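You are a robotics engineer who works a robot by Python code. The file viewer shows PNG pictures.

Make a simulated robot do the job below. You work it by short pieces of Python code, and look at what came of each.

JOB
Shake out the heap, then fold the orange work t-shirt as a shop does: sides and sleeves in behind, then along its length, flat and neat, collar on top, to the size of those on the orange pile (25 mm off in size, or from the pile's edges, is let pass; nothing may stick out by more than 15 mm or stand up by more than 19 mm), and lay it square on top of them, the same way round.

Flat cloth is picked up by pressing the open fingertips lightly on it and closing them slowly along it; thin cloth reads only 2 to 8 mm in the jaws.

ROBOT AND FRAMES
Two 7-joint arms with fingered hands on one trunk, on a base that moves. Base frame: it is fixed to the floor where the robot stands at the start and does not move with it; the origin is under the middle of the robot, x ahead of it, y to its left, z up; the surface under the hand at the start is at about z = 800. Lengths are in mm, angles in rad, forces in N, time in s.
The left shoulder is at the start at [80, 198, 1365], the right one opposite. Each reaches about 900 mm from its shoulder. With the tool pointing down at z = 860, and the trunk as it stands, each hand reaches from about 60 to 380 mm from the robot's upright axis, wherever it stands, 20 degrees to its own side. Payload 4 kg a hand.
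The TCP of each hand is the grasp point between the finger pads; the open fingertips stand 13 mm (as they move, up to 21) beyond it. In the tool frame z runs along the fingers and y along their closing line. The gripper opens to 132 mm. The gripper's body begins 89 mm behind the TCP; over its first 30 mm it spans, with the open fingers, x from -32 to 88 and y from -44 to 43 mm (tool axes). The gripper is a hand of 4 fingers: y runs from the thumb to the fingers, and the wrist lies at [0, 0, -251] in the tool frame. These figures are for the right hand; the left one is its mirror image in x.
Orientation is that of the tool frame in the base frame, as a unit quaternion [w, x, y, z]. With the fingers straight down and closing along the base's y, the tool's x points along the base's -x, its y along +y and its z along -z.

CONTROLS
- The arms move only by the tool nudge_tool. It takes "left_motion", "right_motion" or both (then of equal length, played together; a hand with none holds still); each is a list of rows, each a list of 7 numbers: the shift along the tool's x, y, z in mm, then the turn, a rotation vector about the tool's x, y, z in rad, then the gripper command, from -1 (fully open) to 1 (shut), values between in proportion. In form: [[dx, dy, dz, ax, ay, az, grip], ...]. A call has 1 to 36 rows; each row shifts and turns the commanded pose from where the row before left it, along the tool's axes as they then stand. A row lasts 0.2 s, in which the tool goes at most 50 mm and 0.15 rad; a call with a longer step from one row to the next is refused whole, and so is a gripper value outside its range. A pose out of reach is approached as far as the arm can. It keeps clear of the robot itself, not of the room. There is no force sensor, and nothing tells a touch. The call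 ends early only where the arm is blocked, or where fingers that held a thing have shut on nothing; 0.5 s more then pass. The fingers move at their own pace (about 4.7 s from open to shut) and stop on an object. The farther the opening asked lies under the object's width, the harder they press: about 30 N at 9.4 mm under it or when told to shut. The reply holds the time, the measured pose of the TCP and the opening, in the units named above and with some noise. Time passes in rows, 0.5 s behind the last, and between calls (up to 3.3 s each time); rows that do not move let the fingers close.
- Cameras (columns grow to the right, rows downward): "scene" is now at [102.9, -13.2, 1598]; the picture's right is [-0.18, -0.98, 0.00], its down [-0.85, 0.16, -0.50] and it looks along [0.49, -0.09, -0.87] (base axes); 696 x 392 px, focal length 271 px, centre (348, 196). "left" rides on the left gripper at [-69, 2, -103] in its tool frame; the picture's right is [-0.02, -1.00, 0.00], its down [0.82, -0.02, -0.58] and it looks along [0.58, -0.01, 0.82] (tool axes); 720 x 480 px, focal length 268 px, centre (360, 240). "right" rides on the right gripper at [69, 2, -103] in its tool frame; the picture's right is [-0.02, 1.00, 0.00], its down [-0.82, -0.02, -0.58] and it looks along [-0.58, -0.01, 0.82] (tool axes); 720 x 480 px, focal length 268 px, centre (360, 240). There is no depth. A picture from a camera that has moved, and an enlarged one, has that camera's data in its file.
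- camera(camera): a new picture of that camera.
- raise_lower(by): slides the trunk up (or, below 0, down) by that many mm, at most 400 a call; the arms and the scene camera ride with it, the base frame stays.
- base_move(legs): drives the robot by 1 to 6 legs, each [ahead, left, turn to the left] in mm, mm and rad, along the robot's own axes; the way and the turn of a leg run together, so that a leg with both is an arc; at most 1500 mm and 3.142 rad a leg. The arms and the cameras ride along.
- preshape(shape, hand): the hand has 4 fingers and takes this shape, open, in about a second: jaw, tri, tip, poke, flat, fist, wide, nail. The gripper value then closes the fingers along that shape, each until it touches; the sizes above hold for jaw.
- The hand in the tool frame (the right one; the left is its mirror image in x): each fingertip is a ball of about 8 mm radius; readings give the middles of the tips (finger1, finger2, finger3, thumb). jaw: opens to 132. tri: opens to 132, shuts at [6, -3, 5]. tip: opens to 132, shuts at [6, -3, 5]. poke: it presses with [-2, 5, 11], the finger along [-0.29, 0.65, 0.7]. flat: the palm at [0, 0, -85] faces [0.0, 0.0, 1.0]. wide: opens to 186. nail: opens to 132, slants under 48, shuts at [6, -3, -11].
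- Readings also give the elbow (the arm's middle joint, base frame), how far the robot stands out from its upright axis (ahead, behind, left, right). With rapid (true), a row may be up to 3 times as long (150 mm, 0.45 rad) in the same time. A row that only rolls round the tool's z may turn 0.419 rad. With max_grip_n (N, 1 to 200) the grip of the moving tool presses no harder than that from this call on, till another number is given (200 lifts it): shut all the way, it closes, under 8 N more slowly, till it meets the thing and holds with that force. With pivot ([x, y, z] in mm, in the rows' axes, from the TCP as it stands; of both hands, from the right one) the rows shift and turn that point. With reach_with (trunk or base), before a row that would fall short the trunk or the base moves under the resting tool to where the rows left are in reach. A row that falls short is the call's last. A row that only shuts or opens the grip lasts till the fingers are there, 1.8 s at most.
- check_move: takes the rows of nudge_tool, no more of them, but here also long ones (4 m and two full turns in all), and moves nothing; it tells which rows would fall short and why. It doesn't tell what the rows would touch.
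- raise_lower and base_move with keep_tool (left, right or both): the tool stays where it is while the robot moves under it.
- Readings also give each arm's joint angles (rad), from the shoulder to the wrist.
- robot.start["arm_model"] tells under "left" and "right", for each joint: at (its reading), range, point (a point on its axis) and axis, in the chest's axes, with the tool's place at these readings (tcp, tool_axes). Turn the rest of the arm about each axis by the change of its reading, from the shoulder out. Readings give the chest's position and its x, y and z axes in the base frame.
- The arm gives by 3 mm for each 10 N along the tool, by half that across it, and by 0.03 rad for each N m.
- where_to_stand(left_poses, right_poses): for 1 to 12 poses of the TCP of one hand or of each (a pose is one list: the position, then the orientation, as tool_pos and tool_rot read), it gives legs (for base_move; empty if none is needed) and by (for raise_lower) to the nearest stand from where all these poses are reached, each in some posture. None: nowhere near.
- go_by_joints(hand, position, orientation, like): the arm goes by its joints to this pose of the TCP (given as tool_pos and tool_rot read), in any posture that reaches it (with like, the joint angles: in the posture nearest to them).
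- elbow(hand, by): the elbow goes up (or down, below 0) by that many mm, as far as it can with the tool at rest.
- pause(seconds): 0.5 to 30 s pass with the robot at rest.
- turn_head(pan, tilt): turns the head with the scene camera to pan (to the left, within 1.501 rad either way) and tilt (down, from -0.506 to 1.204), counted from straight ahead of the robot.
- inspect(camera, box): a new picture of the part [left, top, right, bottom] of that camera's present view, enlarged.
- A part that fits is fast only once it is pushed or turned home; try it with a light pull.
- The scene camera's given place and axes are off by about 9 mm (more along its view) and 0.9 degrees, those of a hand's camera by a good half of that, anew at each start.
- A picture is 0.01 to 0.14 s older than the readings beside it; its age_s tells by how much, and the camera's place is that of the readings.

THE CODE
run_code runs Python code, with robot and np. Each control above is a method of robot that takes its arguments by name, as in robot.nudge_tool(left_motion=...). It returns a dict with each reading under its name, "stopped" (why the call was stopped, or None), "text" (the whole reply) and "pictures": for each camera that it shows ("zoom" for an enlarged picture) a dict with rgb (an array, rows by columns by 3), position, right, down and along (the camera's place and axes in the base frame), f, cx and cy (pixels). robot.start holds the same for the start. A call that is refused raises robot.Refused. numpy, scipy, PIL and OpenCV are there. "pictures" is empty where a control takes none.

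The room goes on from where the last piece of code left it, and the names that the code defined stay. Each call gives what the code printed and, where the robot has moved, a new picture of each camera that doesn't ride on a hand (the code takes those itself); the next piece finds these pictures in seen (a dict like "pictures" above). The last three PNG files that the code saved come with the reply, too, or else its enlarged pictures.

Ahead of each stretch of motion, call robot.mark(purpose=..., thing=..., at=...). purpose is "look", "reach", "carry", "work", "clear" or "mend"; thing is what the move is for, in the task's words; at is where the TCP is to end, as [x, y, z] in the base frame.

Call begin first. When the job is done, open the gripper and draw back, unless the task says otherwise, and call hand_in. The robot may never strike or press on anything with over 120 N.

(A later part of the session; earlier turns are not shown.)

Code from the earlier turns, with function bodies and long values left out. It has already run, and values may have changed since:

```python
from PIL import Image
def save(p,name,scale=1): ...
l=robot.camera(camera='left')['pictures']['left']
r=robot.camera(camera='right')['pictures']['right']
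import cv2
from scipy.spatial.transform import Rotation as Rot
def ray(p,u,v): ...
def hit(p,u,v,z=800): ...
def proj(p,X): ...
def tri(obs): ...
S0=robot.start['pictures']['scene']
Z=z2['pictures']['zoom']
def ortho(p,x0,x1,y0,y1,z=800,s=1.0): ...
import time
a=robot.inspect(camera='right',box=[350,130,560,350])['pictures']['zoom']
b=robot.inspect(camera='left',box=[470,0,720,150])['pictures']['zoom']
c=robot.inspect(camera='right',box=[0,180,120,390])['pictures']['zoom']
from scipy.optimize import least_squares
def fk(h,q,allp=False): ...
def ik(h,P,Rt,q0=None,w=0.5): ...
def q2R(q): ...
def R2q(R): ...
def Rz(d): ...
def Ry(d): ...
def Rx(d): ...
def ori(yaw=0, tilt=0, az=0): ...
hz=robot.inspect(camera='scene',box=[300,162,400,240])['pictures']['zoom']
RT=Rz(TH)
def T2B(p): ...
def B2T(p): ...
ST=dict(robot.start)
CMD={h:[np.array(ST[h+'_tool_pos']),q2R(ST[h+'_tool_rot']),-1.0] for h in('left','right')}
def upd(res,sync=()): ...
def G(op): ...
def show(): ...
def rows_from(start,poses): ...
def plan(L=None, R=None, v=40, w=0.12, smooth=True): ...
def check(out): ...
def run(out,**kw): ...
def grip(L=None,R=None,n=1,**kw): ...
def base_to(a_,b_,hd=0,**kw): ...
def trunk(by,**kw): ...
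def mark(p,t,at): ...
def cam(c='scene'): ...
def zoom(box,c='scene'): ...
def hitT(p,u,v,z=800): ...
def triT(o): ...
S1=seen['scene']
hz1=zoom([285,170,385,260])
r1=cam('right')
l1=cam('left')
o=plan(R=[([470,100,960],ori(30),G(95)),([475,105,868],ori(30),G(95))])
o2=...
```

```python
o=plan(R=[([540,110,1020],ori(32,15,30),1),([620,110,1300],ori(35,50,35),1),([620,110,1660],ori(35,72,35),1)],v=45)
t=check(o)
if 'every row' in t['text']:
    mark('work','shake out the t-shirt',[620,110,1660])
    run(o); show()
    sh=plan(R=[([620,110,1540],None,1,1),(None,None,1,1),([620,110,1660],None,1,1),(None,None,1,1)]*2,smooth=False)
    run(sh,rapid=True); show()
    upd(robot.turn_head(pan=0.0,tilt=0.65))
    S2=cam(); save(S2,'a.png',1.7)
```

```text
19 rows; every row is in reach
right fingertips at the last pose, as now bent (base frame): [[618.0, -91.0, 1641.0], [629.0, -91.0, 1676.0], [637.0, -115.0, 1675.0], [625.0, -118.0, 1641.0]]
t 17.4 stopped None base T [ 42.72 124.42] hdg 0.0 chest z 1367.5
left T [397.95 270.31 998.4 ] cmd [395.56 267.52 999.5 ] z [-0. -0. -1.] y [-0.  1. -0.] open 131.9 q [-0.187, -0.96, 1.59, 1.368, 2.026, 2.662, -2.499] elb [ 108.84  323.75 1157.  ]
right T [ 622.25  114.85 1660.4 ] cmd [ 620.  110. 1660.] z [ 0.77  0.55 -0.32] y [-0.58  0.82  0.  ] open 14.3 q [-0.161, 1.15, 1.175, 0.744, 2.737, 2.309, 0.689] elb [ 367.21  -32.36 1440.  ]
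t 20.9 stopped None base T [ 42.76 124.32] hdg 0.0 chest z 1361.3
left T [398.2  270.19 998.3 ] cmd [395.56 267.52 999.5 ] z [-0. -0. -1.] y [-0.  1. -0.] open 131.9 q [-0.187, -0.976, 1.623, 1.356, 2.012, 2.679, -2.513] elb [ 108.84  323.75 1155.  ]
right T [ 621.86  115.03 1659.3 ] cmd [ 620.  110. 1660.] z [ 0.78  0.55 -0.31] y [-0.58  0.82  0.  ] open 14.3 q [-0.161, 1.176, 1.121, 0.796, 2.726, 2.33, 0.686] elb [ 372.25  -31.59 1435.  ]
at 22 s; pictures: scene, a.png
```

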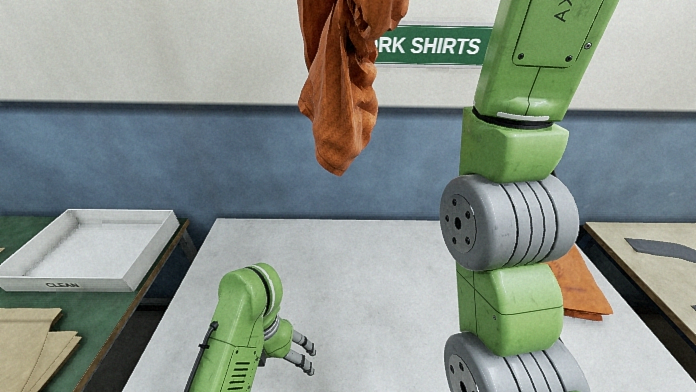

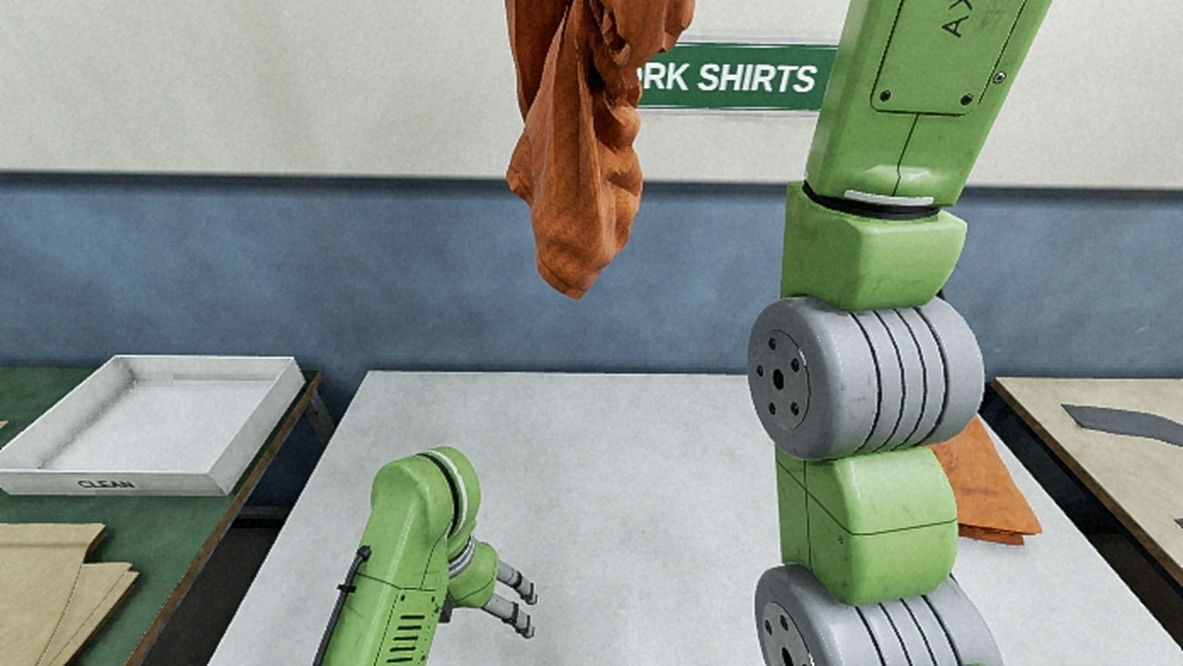

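```python
zl=zoom([270,50,410,185]); save(zl,'b.png',1.6)
mark('look','hanging t-shirt',B2T(ST['right_tool_pos']))
upd(robot.turn_head(pan=0.0,tilt=0.25)); show()
S3=cam(); z3=zoom([240,70,460,310]); save(z3,'a.png',1.8)
r3=cam('right'); save(r3,'c.png',1.3)
```

```text
t 23.6 stopped None base T [ 42.76 124.32] hdg 0.0 chest z 1361.3
left T [398.08 270.25 998.4 ] cmd [395.56 267.52 999.5 ] z [-0. -0. -1.] y [-0.  1. -0.] open 131.9 q [-0.187, -0.976, 1.623, 1.356, 2.012, 2.679, -2.513] elb [ 108.84  323.75 1155.  ]
right T [ 621.77  114.99 1659.4 ] cmd [ 620.  110. 1660.] z [ 0.78  0.55 -0.31] y [-0.58  0.82  0.  ] open 14.3 q [-0.159, 1.176, 1.121, 0.796, 2.726, 2.33, 0.686] elb [ 372.25  -31.59 1435.  ]
at 24 s; pictures: scene, b.png, a.png, c.png
```

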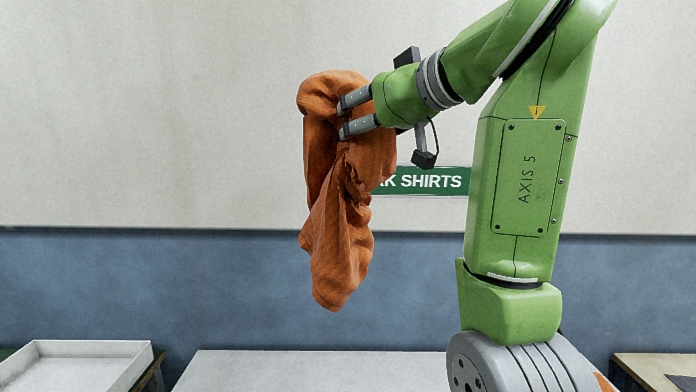

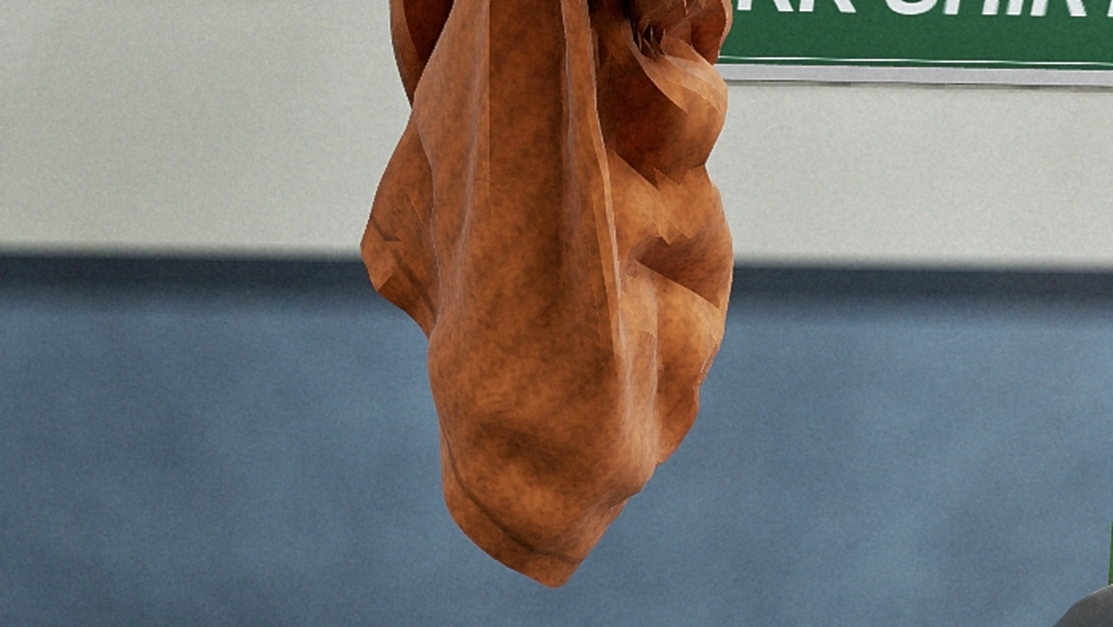

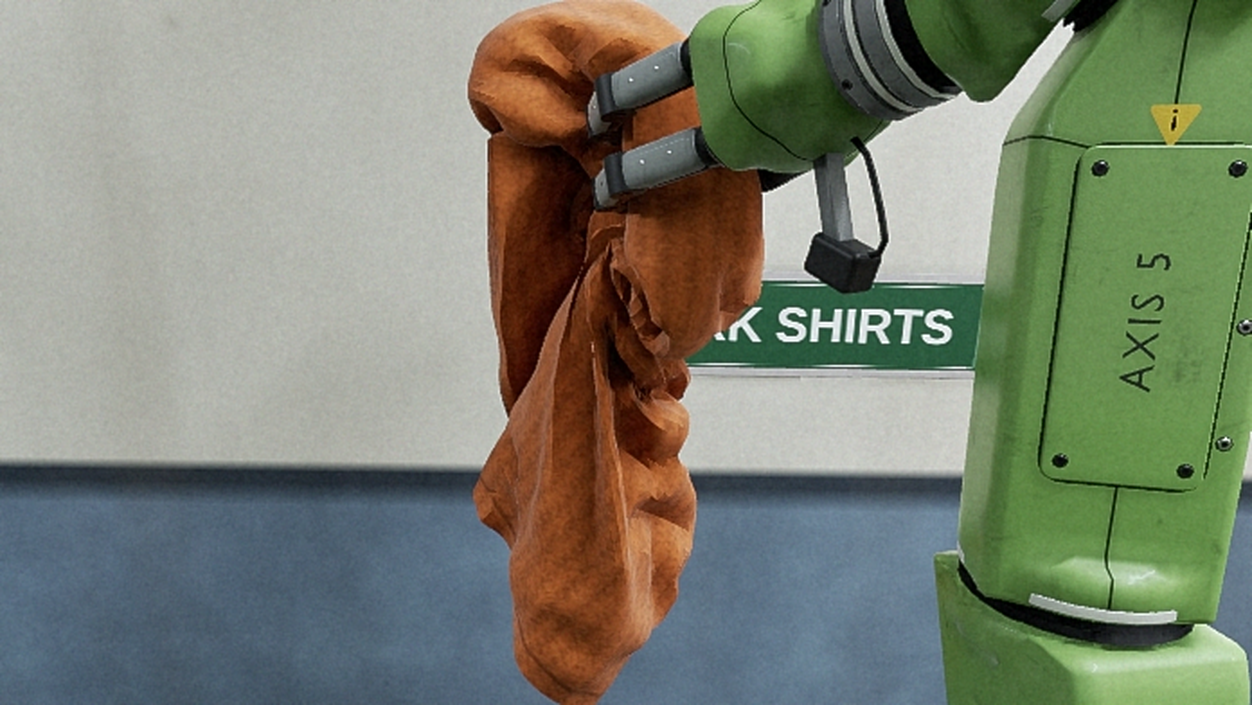

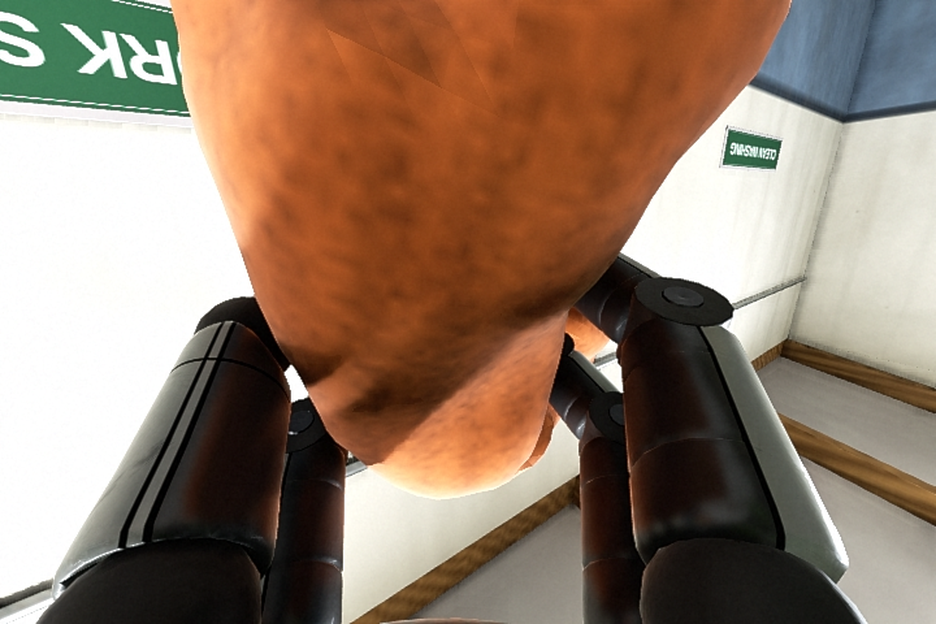

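```python
def hitA(p,u,v,a_):
    o,d=ray(p,u,v); o=B2T(o); d=B2T(d); return o+d*(a_-o[0])/d[0]
for a_ in (580,620,660): print(hitA(zl,555/1.6,586/1.6,a_),hitA(S3,334,312,a_))
def sync(*hs):
    for h in hs or ('left','right'):
        CMD[h][0]=np.array(ST[h+'_tool_pos']); CMD[h][1]=q2R(ST[h+'_tool_rot'])
sync()
o=plan(L=[([520,300,1120],ori(50,30,-70),-1),([615,290,1275],ori(90,85,-90),-1)],v=45,w=0.14)
t=check(o)
if 'every row' in t['text']:
    mark('reach','lowest corner of the t-shirt',[615,150,1290])
    run(o); show()
    l4=cam('left'); save(l4,'a.png',1.5)
    z4=zoom([270,220,410,330]); save(z4,'b.png',1.5)
```

```text
[ 580.    140.85 1359.95] [ 580.    149.83 1361.3 ]
[ 620.    142.42 1333.8 ] [ 620.    152.32 1330.6 ]
[ 660.    143.98 1307.65] [ 660.   154.8 1299.9]
18 rows; left hand would fall short: row 3, 4, 5, 9, 10, 11, 12, 13, 14, 15, 16, 17, 18 (row 3: joint 3, 6 at its end (1 is at the shoulder); short by 12.0 mm and 0.07 rad; another posture of the arm reaches the last pose; with reach_with the robot looks for a place from which the rows are in reach)
left fingertips at the last pose, as now bent (base frame): [[604.0, 84.0, 1257.0], [603.0, 81.0, 1293.0], [742.0, 31.0, 1294.0], [743.0, 34.0, 1258.0]]
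at 24 s; pictures: scene
```

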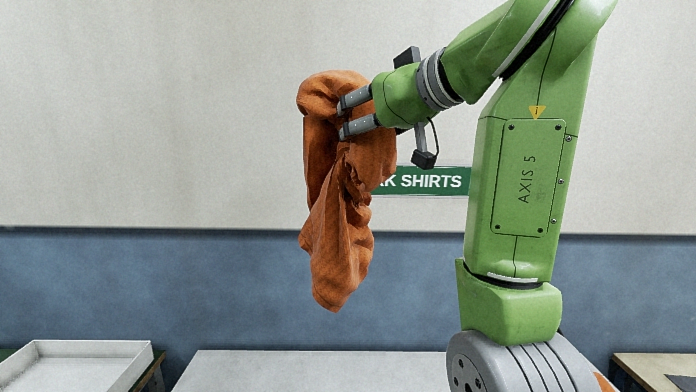

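```python
def ok(out):
    N=len(next(iter(out.values()))); st=int(np.ceil(N/36)); idx=sorted(set(list(range(N-1,-1,-st))))
    kw={h+'_motion':rows_from(CMD[h],[o[i] for i in idx]) for h,o in out.items()}
    try: t=robot.check_move(**kw)['text']
    except robot.Refused as e: return False,str(e)
    return 'every row' in t, ' | '.join(x[:150] for x in t.split('\n') if 'short' in x)
tgt=np.array([615,150,1350.])
t0=time.time()
for az in(-75,-60,-45,-30,0):
  for tilt in(70,90):
    for yaw in (az+180,az):
      if yaw<-30: continue
      Rg=ori(yaw,tilt,az); pre=tgt-Rg[:,2]*110
      o=plan(L=[([510,270,1080],ori(yaw*.4,tilt*.4,az*.5),-1),(pre,Rg,-1),(tgt,Rg,-1)],v=45,w=0.14)
      print(az,tilt,yaw,ok(o))
print(time.time()-t0)
```

```text
-75 70 105 (False, 'left hand would fall short: row 12, 13, 15, 16, 17, 18 (row 12: joint 3, 6 at its end (1 is at the shoulder); short by 28.0 mm and 0.14 rad; another p')
-75 90 105 (False, 'left hand would fall short: row 13, 14, 15, 16, 17, 18, 19, 20 (row 13: joint 5, 6 at its end (1 is at the shoulder); short by 21.0 mm and 0.157 rad; ')
-60 70 120 (False, 'left hand would fall short: row 15, 16, 17, 18, 19 (row 15: joint 5, 6 at its end (1 is at the shoulder); short by 9.0 mm and 0.07 rad; another postur')
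-60 90 120 (False, 'left hand would fall short: row 14, 15, 16, 17, 18, 19, 20, 21, 23, 24 (row 14: joint 5, 6 at its end (1 is at the shoulder); short by 21.0 mm and 0.1')
-45 70 135 (False, 'left hand would fall short: row 18, 19, 20, 24 (row 18: joint 5, 6 at its end (1 is at the shoulder); short by 12.0 mm and 0.07 rad; another posture o')
-45 90 135 (False, 'left hand would fall short: row 14, 15, 16, 17, 18, 19, 20, 21, 22, 24, 25 (row 14: joint 5 at its end (1 is at the shoulder); short by 7.0 mm and 0.0')
-30 70 150 (True, '')
-30 70 -30 (True, '')
-30 90 150 (False, 'left hand would fall short: row 16, 17, 18, 19, 20, 21, 23 (row 16: joint 4, 5 at its end (1 is at the shoulder); short by 8.0 mm and 0.087 rad; anoth')
-30 90 -30 (False, 'left hand would fall short: row 11, 12, 13 (row 11: joint 4, 5 at its end (1 is at the shoulder); short by 21.0 mm and 0.087 rad; another posture of t')
0 70 180 (True, '')
0 70 0 (True, '')
0 90 180 (True, '')
0 90 0 (True, '')
1.5319929122924805
at 24 s; pictures: scene
```

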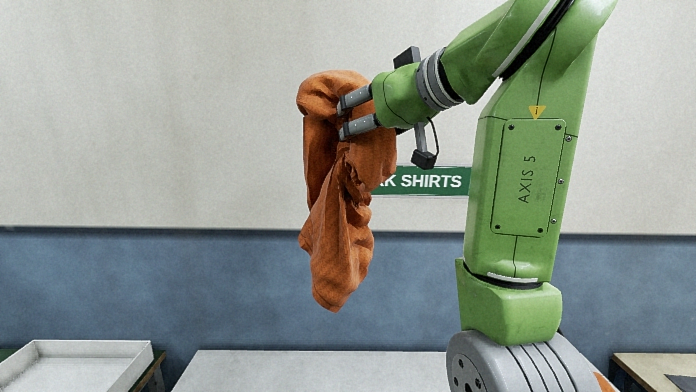

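```python
Rg=ori(-22,75,-22); tgt=np.array([615,150,1345.]); pre=tgt-Rg[:,2]*120-[0,0,30]
o=plan(L=[([500,240,1090],ori(-8,30,-12),-1),(pre,Rg,G(110))],v=45,w=0.14)
k=ok(o); print(k,pre)
if k[0]:
    mark('reach','lowest corner of the t-shirt',tgt)
    run(o); show()
    l4=cam('left'); save(l4,'a.png',1.5)
    z4=zoom([270,220,410,330]); save(z4,'b.png',1.5)
```

```text
(True, '') [ 507.53  193.42 1346.06]
t 26.2 stopped None base T [ 42.76 124.32] hdg 0.0 chest z 1361.3
left T [ 507.    193.47 1345.8 ] cmd [ 507.53  193.42 1346.06] z [ 0.89 -0.36 -0.26] y [ 0.38  0.93 -0.  ] open 107.8 q [-0.232, -0.489, 1.281, 2.138, 2.639, 1.984, -2.257] elb [ 182.06  306.77 1121.  ]
right T [ 621.77  114.99 1659.3 ] cmd [ 621.77  114.99 1659.4 ] z [ 0.78  0.55 -0.31] y [-0.58  0.82  0.  ] open 14.3 q [-0.161, 1.176, 1.121, 0.794, 2.726, 2.33, 0.686] elb [ 372.25  -31.59 1435.  ]
at 27 s; pictures: scene, a.png, b.png
```

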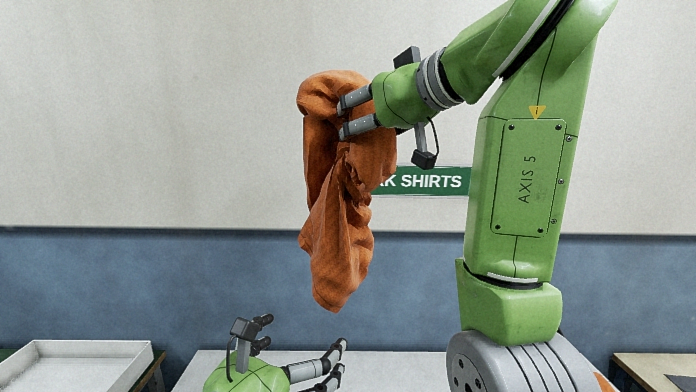

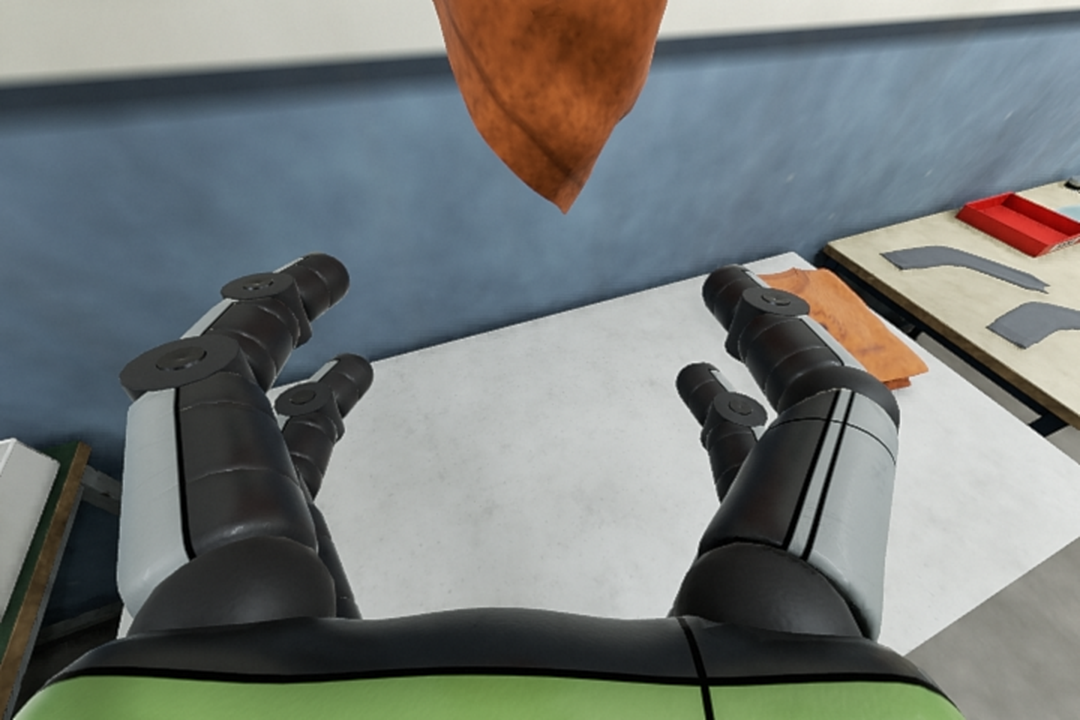

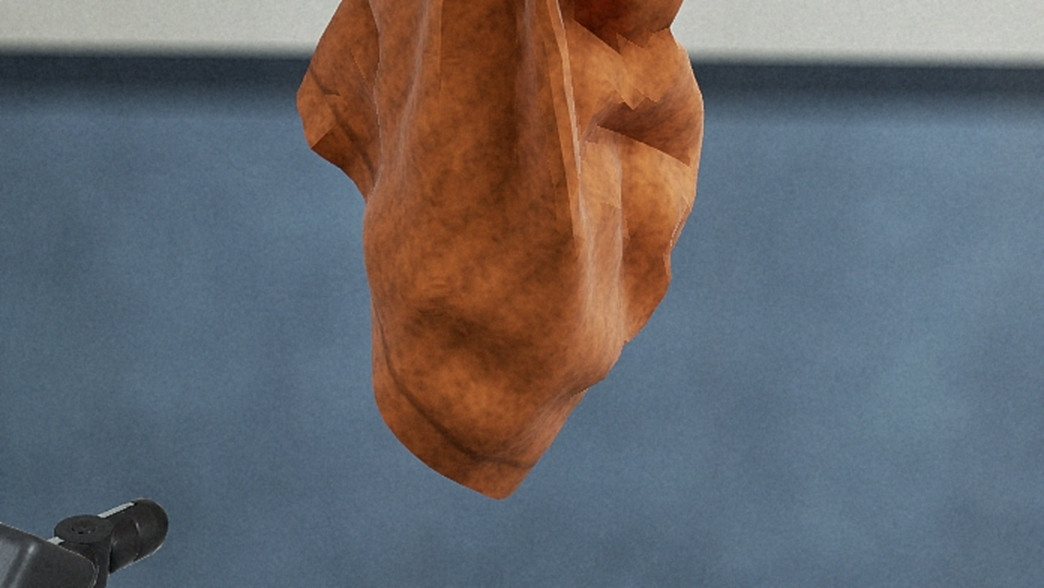

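```python
print(triT([(z4,503/1.5,498/1.5),(l4,565/1.5,213/1.5)]))
def tips(h): return [np.array(ST[h+'_tool_pos'])+q2R(ST[h+'_tool_rot'])@np.array(x) for x in ST[h+'_fingertips']]
S4=cam()
zt=zoom([235,300,365,392]); 
im=cv2.resize(np.asarray(zt['rgb']).astype('uint8'),None,fx=1.6,fy=1.6,interpolation=cv2.INTER_CUBIC)
for X in tips('left'):
    u,v=proj(zt,X)*1.6; print(u,v); cv2.circle(im,(int(u),int(v)),int(8*zt['f']*1.6/np.linalg.norm(X-zt['position'])),(255,0,0),1)
Image.fromarray(im).save('a.png')
im=cv2.resize(np.asarray(l4['rgb']).astype('uint8'),None,fx=1.6,fy=1.6,interpolation=cv2.INTER_CUBIC)
for X in tips('left'):
    u,v=proj(l4,X)*1.6; print(u,v); cv2.circle(im,(int(u),int(v)),int(8*l4['f']*1.6/np.linalg.norm(X-l4['position'])),(255,0,0),1)
Image.fromarray(im).save('b.png')
```

```text
(array([ 601.98,  145.86, 1335.24]), array([5.5, 5.5]))
351.1010441771771 195.84555533617458
337.19208756477786 348.01645606530406
837.4706920037878 535.3433171003319
856.1148794193538 363.105130440438
351.7726354272085 300.1420369057831
382.6173397401299 402.39076667220627
771.6782928723504 411.58121285884226
810.636914472842 311.02453164829603
at 27 s; pictures: a.png, b.png
```

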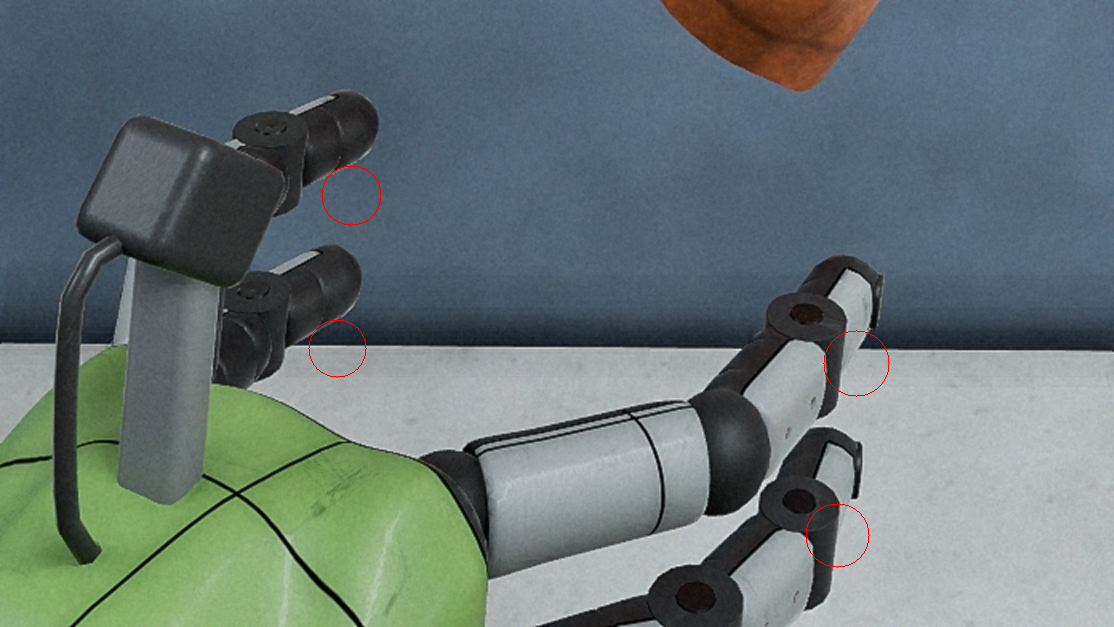

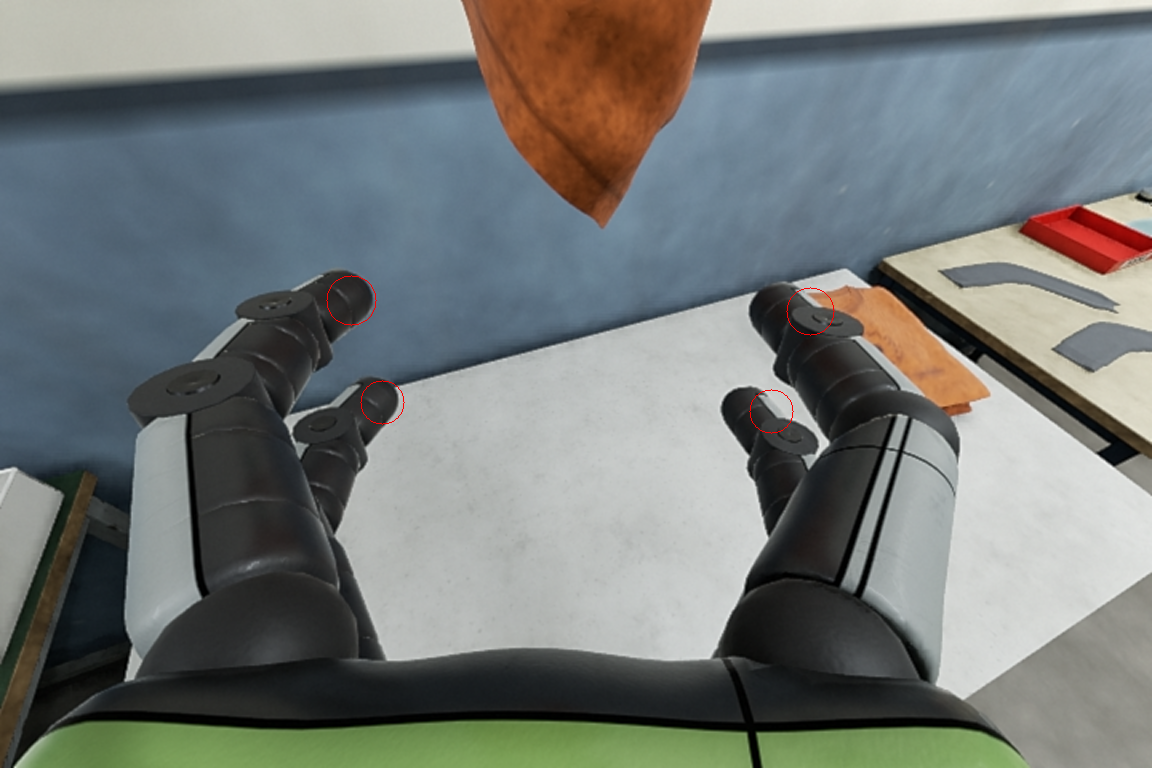

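```python
from scipy.ndimage import map_coordinates
CP={'scene':np.zeros(6),'left':np.zeros(6),'right':np.zeros(6)}
def fix(p,c,x=None):
    x=CP[c] if x is None else x
    M=np.stack([p['right'],p['down'],p['along']],1); M2=M@Rot.from_rotvec(np.radians(x[:3])).as_matrix()
    q=dict(p); q.update(position=np.array(p['position'])+M@x[3:],right=M2[:,0],down=M2[:,1],along=M2[:,2],raw=p,cam=c); return q
def tips0(st,h): return [np.array(st[h+'_tool_pos'])+q2R(st[h+'_tool_rot'])@np.array(x) for x in st[h+'_fingertips']]
s0=robot.start
KP=[]  # known points: cam, pic, X, u, v, sigma px
for (h,i,u,v) in [('right',1,785,452),('right',0,815,575),('left',3,100,505),('left',2,108,630)]: KP.append(('scene',hz,tips0(s0,h)[i],u/1.7,v/1.7,5))
for X,(u,v) in zip(tips('left'),[(347,120),(331,276),(833,462),(850,290)]): KP.append(('scene',zt,X,u/1.6,v/1.6,4))
for X,(u,v) in zip(tips('left'),[(347,296),(378,399),(744,410),(774,307)]): KP.append(('left',l4,X,u/1.6,v/1.6,3))
for X,(u,v) in zip(tips0(s0,'left'),[(192,184),(212,250),(486,256),(508,193)]): KP.append(('left',l,X,u,v,3))
for X,(u,v) in zip(tips0(s0,'right'),[(528,180),(506,253),(214,259),(185,189)]): KP.append(('right',r,X,u,v,3))
for c_,p,X,u,v,s in KP: print(c_,proj(p,X),round(u,1),round(v,1))
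FP=[[('scene',hz,565/1.7,548/1.7,8),('left',b,760/1.5,568/1.5,20),('right',a,625/1.5,218/1.5,12)],
    [('scene',hz,830/1.7,625/1.7,5),('right',a,330/1.5,98/1.5,6)],
    [('scene',Z,230,253,3),('right',c,95/1.5,248/1.5,6)],
    [('scene',z4,503/1.5,498/1.5,3),('left',l4,565/1.5,213/1.5,1)]]
TB=np.array([297.,1086,-825,705,0,800])
def edge_obs(p,c_,W=7):
    q=fix(p,c_); g=cv2.GaussianBlur(np.asarray(p['rgb']).astype('float32'),(0,0),0.7); Hh,Ww=g.shape[:2]; out=[]
    a0,a1,b0,b1,th,zt_=TB; Rr=RT@Rz(th); cen=Rr@[(a0+a1)/2,(b0+b1)/2,zt_]
    for e,(A,B) in enumerate([((a0,b0),(a0,b1)),((a1,b0),(a1,b1)),((a0,b0),(a1,b0)),((a0,b1),(a1,b1))]):
        A=Rr@[*A,zt_];B=Rr@[*B,zt_]
        for s in np.linspace(.03,.97,40):
            X=A+(B-A)*s
            if (X-q['position'])@q['along']<100: continue
            uv=proj(q,X); t=proj(q,X+(B-A)*.002)-uv; t/=np.linalg.norm(t); n=np.array([t[1],-t[0]])
            if n@(proj(q,X+(cen-X)*.01)-uv)>0: n=-n
            ds=np.arange(-W-4,W+4.01,.25); P=uv+ds[:,None]*n
            if P.min()<1 or P[:,0].max()>Ww-2 or P[:,1].max()>Hh-2: continue
            v=np.stack([map_coordinates(g[...,k],[P[:,1],P[:,0]],order=1) for k in range(3)],1); m=v.mean(1)
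            d=-(m[6:]-m[:-6]); j=np.argmax(d[13:-13])+13+3
            i_=v[j-12]; o_=v[j+12]
            if i_.mean()<150 or np.ptp(i_)>18 or i_.mean()-o_.mean()<25 or (o_[1]-o_[2]>12) or o_.mean()<55: continue
            out.append((c_,p,e,*P[j]))
    return out
EPICS=[(S0,'scene'),(S1,'scene'),(S2,'scene'),(S4,'scene'),(l,'left'),(l1,'left'),(l4,'left'),(r,'right'),(r1,'right')]
def calib(W):
    global TB
    EO=sum([edge_obs(p,c_,W) for p,c_ in EPICS],[])
    F0=np.concatenate([tri([(fix(p,c_),u,v) for c_,p,u,v,s in f])[0] for f in FP])
    def res(x):
        C={'scene':x[:6],'left':x[6:12],'right':x[12:18]}; a0,a1,b0,b1,th,zt_=x[18:24]; F=x[24:].reshape(-1,3); Rr=RT@Rz(th); cache={}
        def fx(p,c_):
            if id(p) not in cache: cache[id(p)]=fix(p,c_,C[c_])
            return cache[id(p)]
        o=[]
        for c_,p,X,u,v,s in KP: o+=list((proj(fx(p,c_),X)-[u,v])/s)
        for f,X in zip(FP,F):
            for c_,p,u,v,s in f: o+=list((proj(fx(p,c_),X)-[u,v])/s)
        E=[((a0,b0),(a0,b1)),((a1,b0),(a1,b1)),((a0,b0),(a1,b0)),((a0,b1),(a1,b1))]; nn={}
        for c_,p,e,u,v in EO:
            q=fx(p,c_)
            if (id(p),e) not in nn:
                n=np.cross(Rr@[*E[e][0],zt_]-q['position'],Rr@[*E[e][1],zt_]-q['position']); n=np.array([n@q['right'],n@q['down'],n@q['along']]); nn[id(p),e]=n/np.linalg.norm(n[:2])
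            n=nn[id(p),e]; o.append((n[0]*(u-q['cx'])+n[1]*(v-q['cy'])+n[2]*q['f'])/(1.2*q['f']/270))
        o+=list(x[:6]/[.9,.9,.9,9,9,12])+list(x[6:12]/[.5,.5,.5,5,5,7])+list(x[12:18]/[.5,.5,.5,5,5,7])+[(zt_-800)/6]
        return np.array(o)
    s=least_squares(res,np.r_[CP['scene'],CP['left'],CP['right'],TB,F0],loss='soft_l1')
    x=s.x; CP.update(scene=x[:6],left=x[6:12],right=x[12:18]); TB=x[18:24]
    print(len(EO),CP,TB,B2T(x[24:].reshape(-1,3)),'med',np.median(abs(s.fun))); return s
s=calib(12); s=calib(4); print(s.fun[:2*len(KP)])
```

```text
scene [463.81 298.47] 461.8 265.9
scene [483.06 368.97] 479.4 338.2
scene [ 61.33 338.95] 58.8 297.1
scene [ 68.74 410.15] 63.5 370.6
scene [219.44 122.4 ] 216.9 75.0
scene [210.75 217.51] 206.9 172.5
scene [523.42 334.59] 520.6 288.8
scene [535.07 226.94] 531.2 181.2
left [219.86 187.59] 216.9 185.0
left [239.14 251.49] 236.2 249.4
left [482.3  257.24] 465.0 256.2
left [506.65 194.39] 483.8 191.9
left [192.79 192.09] 192 184
left [217.88 255.28] 212 250
left [503.71 260.99] 486 256
left [530.65 199.15] 508 193
right [526.16 189.99] 528 180
right [503.77 253.85] 506 253
right [218.75 259.95] 214 259
right [192.94 198.16] 185 189
320 {'scene': array([-1.28,  0.29, -0.95, -3.91,  2.95,  2.2 ]), 'left': array([ 0.45,  0.04, -0.26,  5.59,  3.87, -7.36]), 'right': array([ 0.24, -0.22, -0.03,  1.66,  2.16,  3.93])} [ 278.56 1042.8  -816.4   689.62    0.66  796.62] [[ 389.68   61.51  889.78]
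 [ 404.74  -20.36  812.72]
 [ 640.27 -414.05  857.32]
 [ 586.41  144.32 1338.04]] med 0.16977992531517108
356 {'scene': array([-1.26,  0.34, -0.94, -4.33,  3.44,  2.37]), 'left': array([ 0.5 ,  0.16, -0.18,  5.  ,  4.21, -7.13]), 'right': array([ 0.16, -0.14, -0.11,  1.56,  2.57,  4.87])} [ 277.95 1040.9  -815.12  687.46    0.65  798.4 ] [[ 389.72   61.32  890.29]
 [ 404.91  -20.39  813.58]
 [ 644.03 -416.52  853.83]
 [ 586.53  144.34 1337.73]] med 0.15748985694029805
[ 0.32 -0.49  0.43 -0.86  0.08  0.11  0.5  -0.38 -0.12  1.41 -0.03  0.42 -0.78  0.9  -0.12  1.44 -0.09 -0.52 -0.45 -1.41  0.47 -1.61  1.02 -0.31 -0.33  1.19
  0.86 -0.46  0.26 -0.31  0.44  0.83  0.86  0.92  0.24 -0.91 -0.85 -0.99 -0.51  0.65]
at 27 s; pictures: none, as the robot has not moved
```

```python
Xc=T2B([586.5,144.3,1337.7])
TH=-19.35; RT=Rz(TH); TB[4]=0; ZT=798.5
def cam(c='scene'): return fix(robot.camera(camera=c)['pictures'][c],c)
def zoom(box,c='scene'): return fix(robot.inspect(camera=c,box=[int(x) for x in box])['pictures']['zoom'],c)
def hitT(p,u,v,z=ZT): return B2T(hit(p,u,v,z))
def projT(p,X): return proj(p,np.asarray(X,float)@RT.T)
l4f=fix(l4,'left'); z4f=fix(z4,'scene')
print(triT([(z4f,530/1.5,463/1.5),(l4f,583/1.5,182/1.5)]), triT([(z4f,605/1.5,378/1.5),(l4f,628/1.5,115/1.5)]))
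Xc=B2T(Xc); print(Xc)
sync(); Rg=ori(-22,80,-22)
tgt=Xc+[0,6,29]+Rg[:,2]*4
mark('reach','lowest corner of the t-shirt',tgt)
o=plan(L=[(tgt,Rg,G(90))],v=25); print(ok(o)); run(o)
l5=cam('left'); save(l5,'a.png',1.2); z5=zoom([270,240,410,350]); save(z5,'b.png',1.2); show()
```

```text
(array([ 588.41,  128.96, 1351.  ]), array([0.9, 0.9])) (array([ 599.2 ,  104.09, 1374.57]), array([0.2, 0.2]))
[ 588.1   137.64 1337.7 ]
(True, '')
t 27.8 stopped None base T [ 44.17 123.83] hdg -0.6 chest z 1361.3
left T [ 592.67  141.57 1366.3 ] cmd [ 591.75  142.16 1366.01] z [ 0.91 -0.37 -0.18] y [0.37 0.93 0.  ] open 85.8 q [-0.344, -0.199, 1.169, 1.864, 2.641, 1.726, -2.11] elb [ 239.73  277.08 1132.  ]
right T [ 623.52  107.15 1659.6 ] cmd [ 623.03  107.93 1659.3 ] z [ 0.78  0.54 -0.31] y [-0.57  0.82  0.  ] open 14.3 q [-0.159, 1.178, 1.122, 0.794, 2.724, 2.332, 0.686] elb [ 371.87  -35.81 1436.  ]
at 28 s; pictures: scene, a.png, b.png
```

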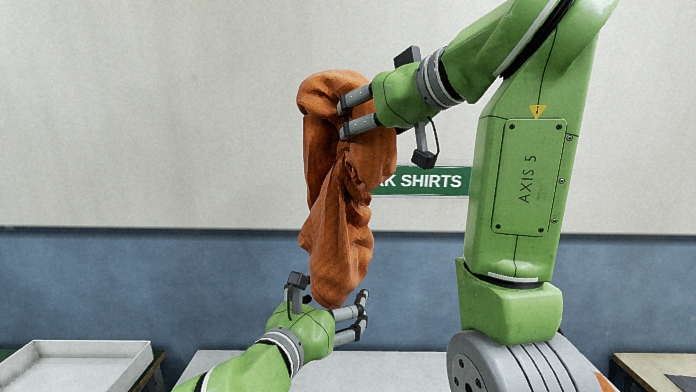

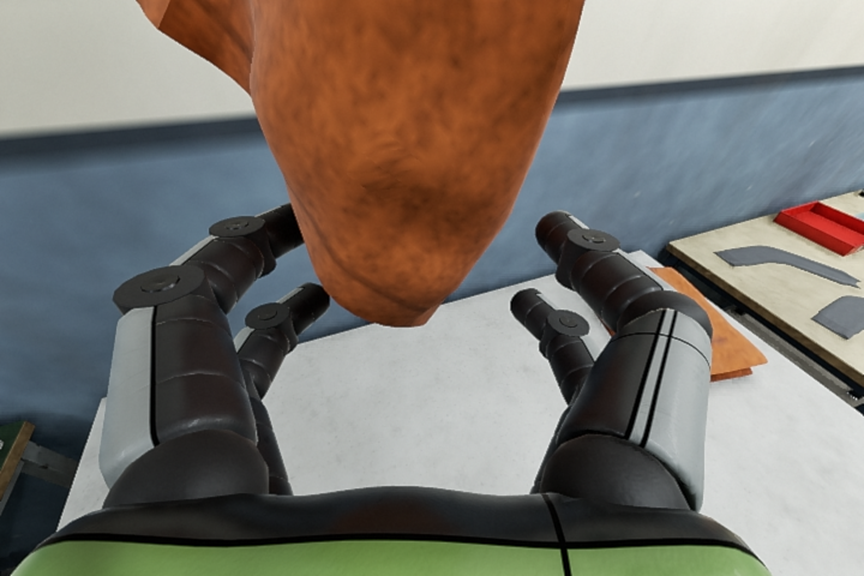

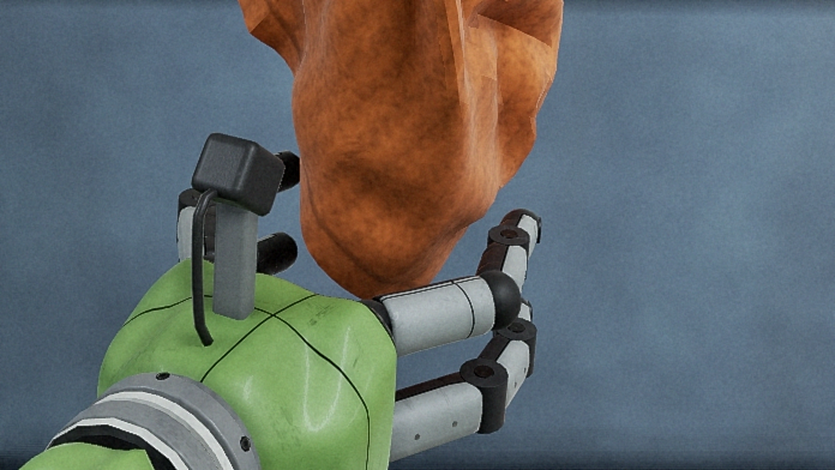

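```python
print(triT([(l4f,565/1.5,213/1.5),(l5,425/1.2,325/1.2)]))
run(plan(L=[(B2T(CMD['left'][0])-Rg[:,2]*5+[0,0,2],None,1,1)],smooth=False))
grip(L=1,n=2); show()
l5=cam('left'); save(l5,'a.png',1.2); z5=zoom([270,240,410,350]); save(z5,'b.png',1.2)
```

```text
(array([ 582.46,  142.31, 1342.26]), array([1.5, 1.5]))
t 32.1 stopped None base T [ 44.17 123.83] hdg -0.6 chest z 1361.3
left T [ 585.98  142.82 1369.7 ] cmd [ 587.19  144.01 1368.87] z [ 0.91 -0.36 -0.17] y [0.37 0.93 0.  ] open 24.8 q [-0.347, -0.211, 1.183, 1.876, 2.63, 1.745, -2.117] elb [ 237.52  277.37 1132.  ]
right T [ 623.01  107.39 1659.8 ] cmd [ 623.03  107.93 1659.3 ] z [ 0.78  0.54 -0.31] y [-0.57  0.82 -0.  ] open 14.3 q [-0.159, 1.178, 1.121, 0.794, 2.726, 2.332, 0.686] elb [ 371.87  -35.81 1436.  ]
at 33 s; pictures: scene, a.png, b.png
```

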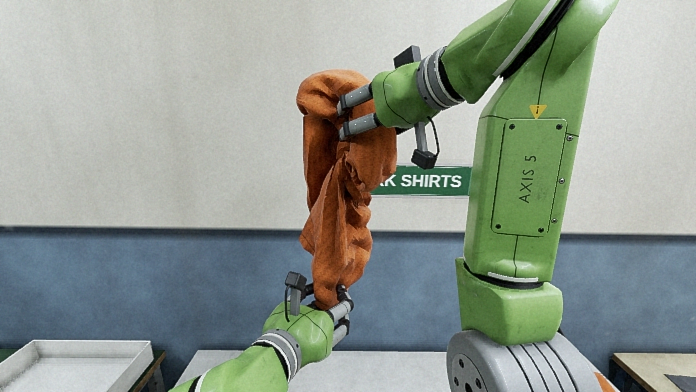

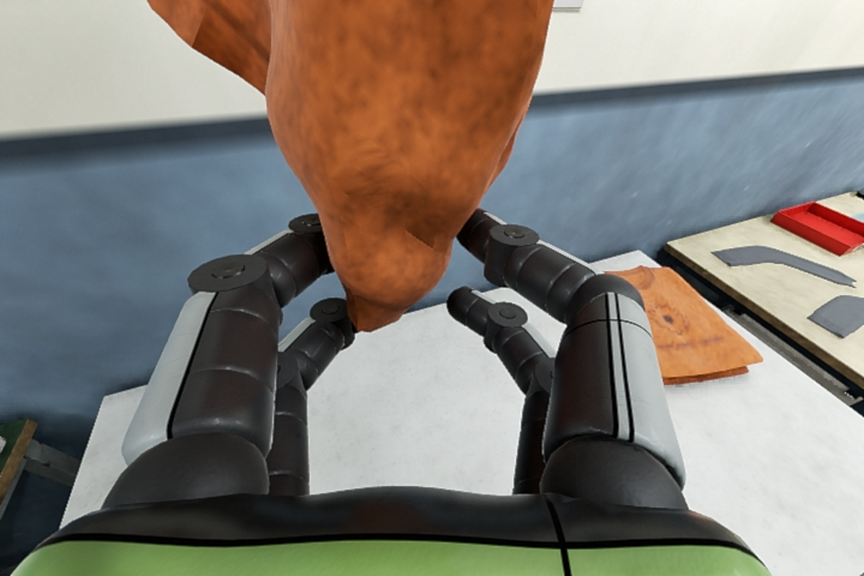

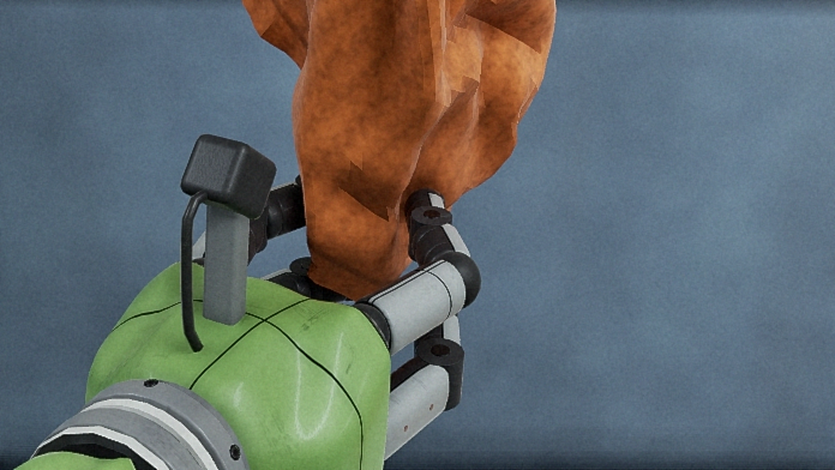

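```python
print(ST['left_fingertips'])
grip(L=1,n=1); show(); print(ST['left_fingertips'])
l5=cam('left'); save(l5,'a.png',1.2); z5=zoom([270,240,410,350]); save(z5,'b.png',1.2)
```

```text
[[-18.0, 19.6, 5.7], [17.5, 20.8, 4.7], [18.2, -19.4, 5.4], [-18.5, -21.6, 4.7]]
t 34.9 stopped None base T [ 44.17 123.83] hdg -0.6 chest z 1361.3
left T [ 585.98  142.82 1369.7 ] cmd [ 587.19  144.01 1368.87] z [ 0.91 -0.37 -0.17] y [ 0.37  0.93 -0.  ] open 0.0 q [-0.347, -0.211, 1.183, 1.876, 2.63, 1.745, -2.117] elb [ 237.52  277.37 1132.  ]
right T [ 623.01  107.39 1659.8 ] cmd [ 623.03  107.93 1659.3 ] z [ 0.78  0.54 -0.31] y [-0.57  0.82 -0.  ] open 14.3 q [-0.159, 1.178, 1.121, 0.794, 2.726, 2.332, 0.686] elb [ 371.87  -35.81 1436.  ]
[[-18.1, 4.6, 6.3], [18.2, 6.8, 6.2], [17.6, -7.0, 7.0], [-19.3, -5.7, 4.8]]
at 35 s; pictures: scene, a.png, b.png
```

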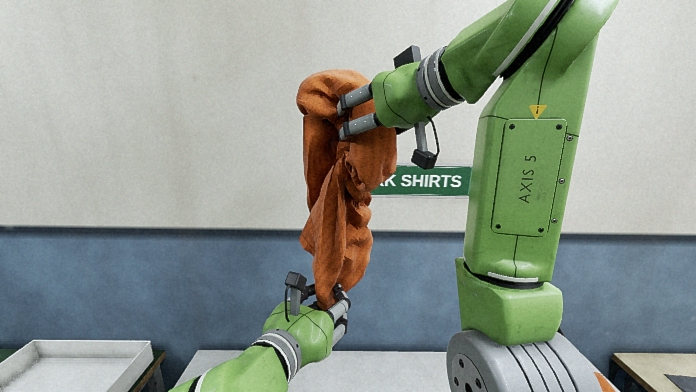

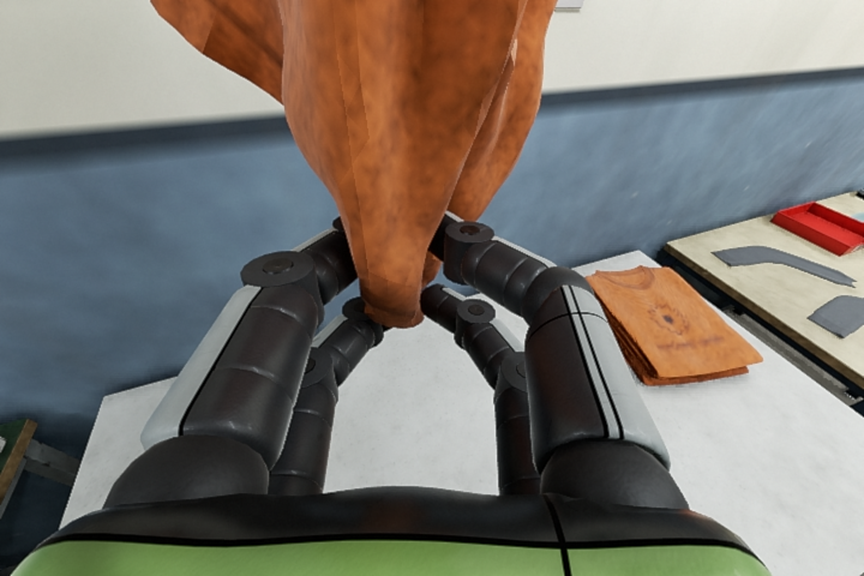

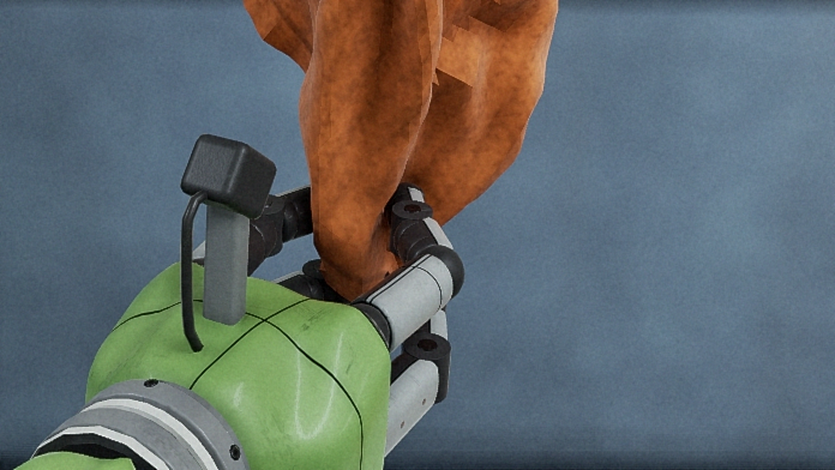

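```python
sync()
o=plan(L=[([600,230,1430],ori(10,78,-18),1),([610,265,1560],ori(60,75,-15),1)],R=[([620,30,1600],ori(30,68,30),1),([610,-10,1470],ori(25,60,25),1)],v=35,w=0.2)
o=plan(L=[([600,230,1430],ori(5,78,-18),1),([610,265,1560],ori(40,75,-15),1)],R=[([620,30,1600],ori(30,68,30),1),([610,-10,1470],ori(25,60,25),1)],v=35,w=0.14)
k=ok(o); print(k)
if k[0]:
    mark('work','shake out the t-shirt',[610,265,1560])
    run(o); show()
    z5=zoom([190,100,500,380]); save(z5,'b.png',1.6)
```

```text
(True, '')
t 37.2 stopped None base T [ 44.17 123.83] hdg -0.6 chest z 1365.3
left T [ 610.05  261.4  1559.4 ] cmd [ 610.  265. 1560.] z [ 0.93 -0.25 -0.27] y [-0.06  0.61 -0.79] open 0.0 q [0.026, 0.515, 1.478, 1.169, 2.545, 2.36, -1.491] elb [ 342.71  324.9  1321.  ]
right T [ 608.01   -8.63 1471.2 ] cmd [ 610.  -10. 1470.] z [ 0.79  0.37 -0.49] y [-0.42  0.91  0.  ] open 14.3 q [0.082, 0.405, 1.489, 1.121, 2.574, 2.597, 0.443] elb [ 331.68  -93.38 1298.  ]
at 37 s; pictures: scene, b.png
```

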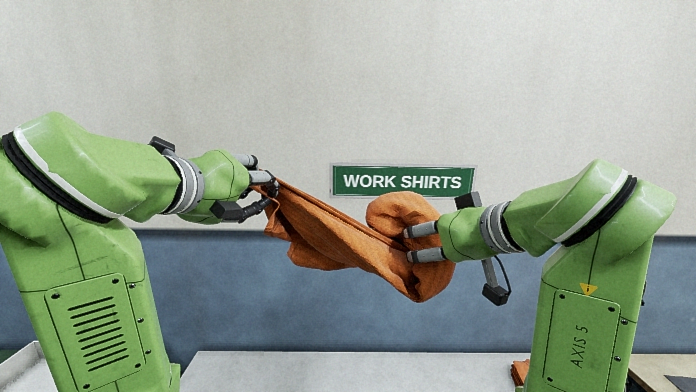

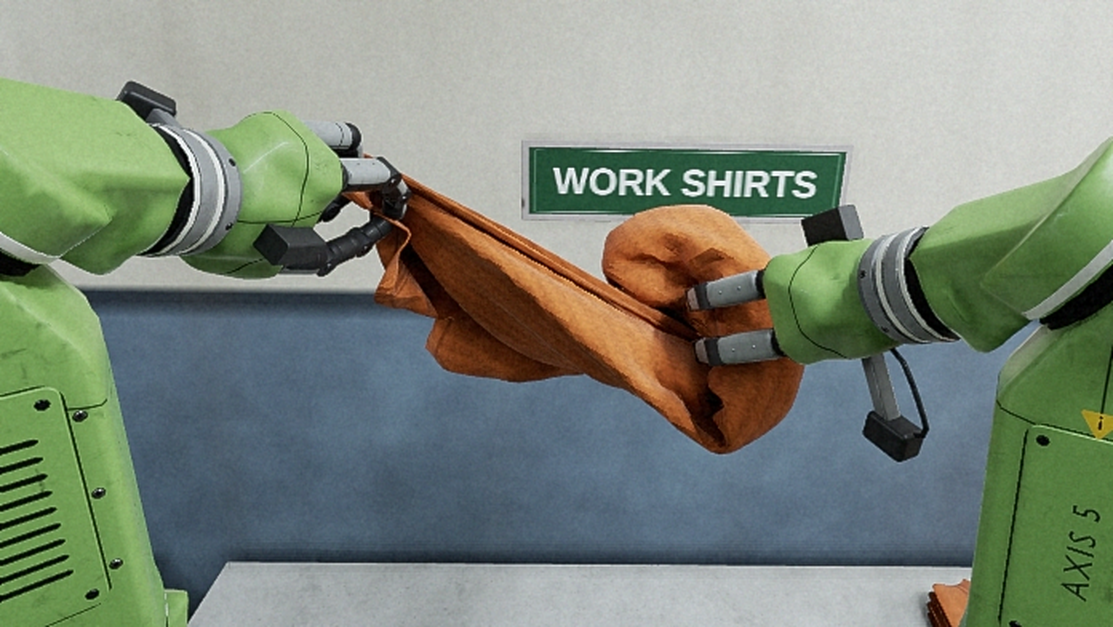

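```python
sync()
o=plan(L=[([620,250,1640],ori(100,78,-12),1),([625,200,1740],ori(168,80,-12),1)],R=[([590,-70,1400],ori(20,42,20),-1),([560,-130,1260],ori(15,50,15),-1)],v=40,w=0.14)
k=ok(o); print(k)
if k[0]:
    mark('work','shake out the t-shirt',[625,200,1740])
    grip(R=-1,n=1); run(o); show()
    S5=cam(); save(S5,'b.png',1.6)
```

```text
(False, 'right hand would fall short: row 6, 7, 8 (row 6: joint 3, 6 at its end (1 is at the shoulder); short by 12.0 mm and 0.052 rad; another posture of the ')
at 39 s; pictures: scene
```

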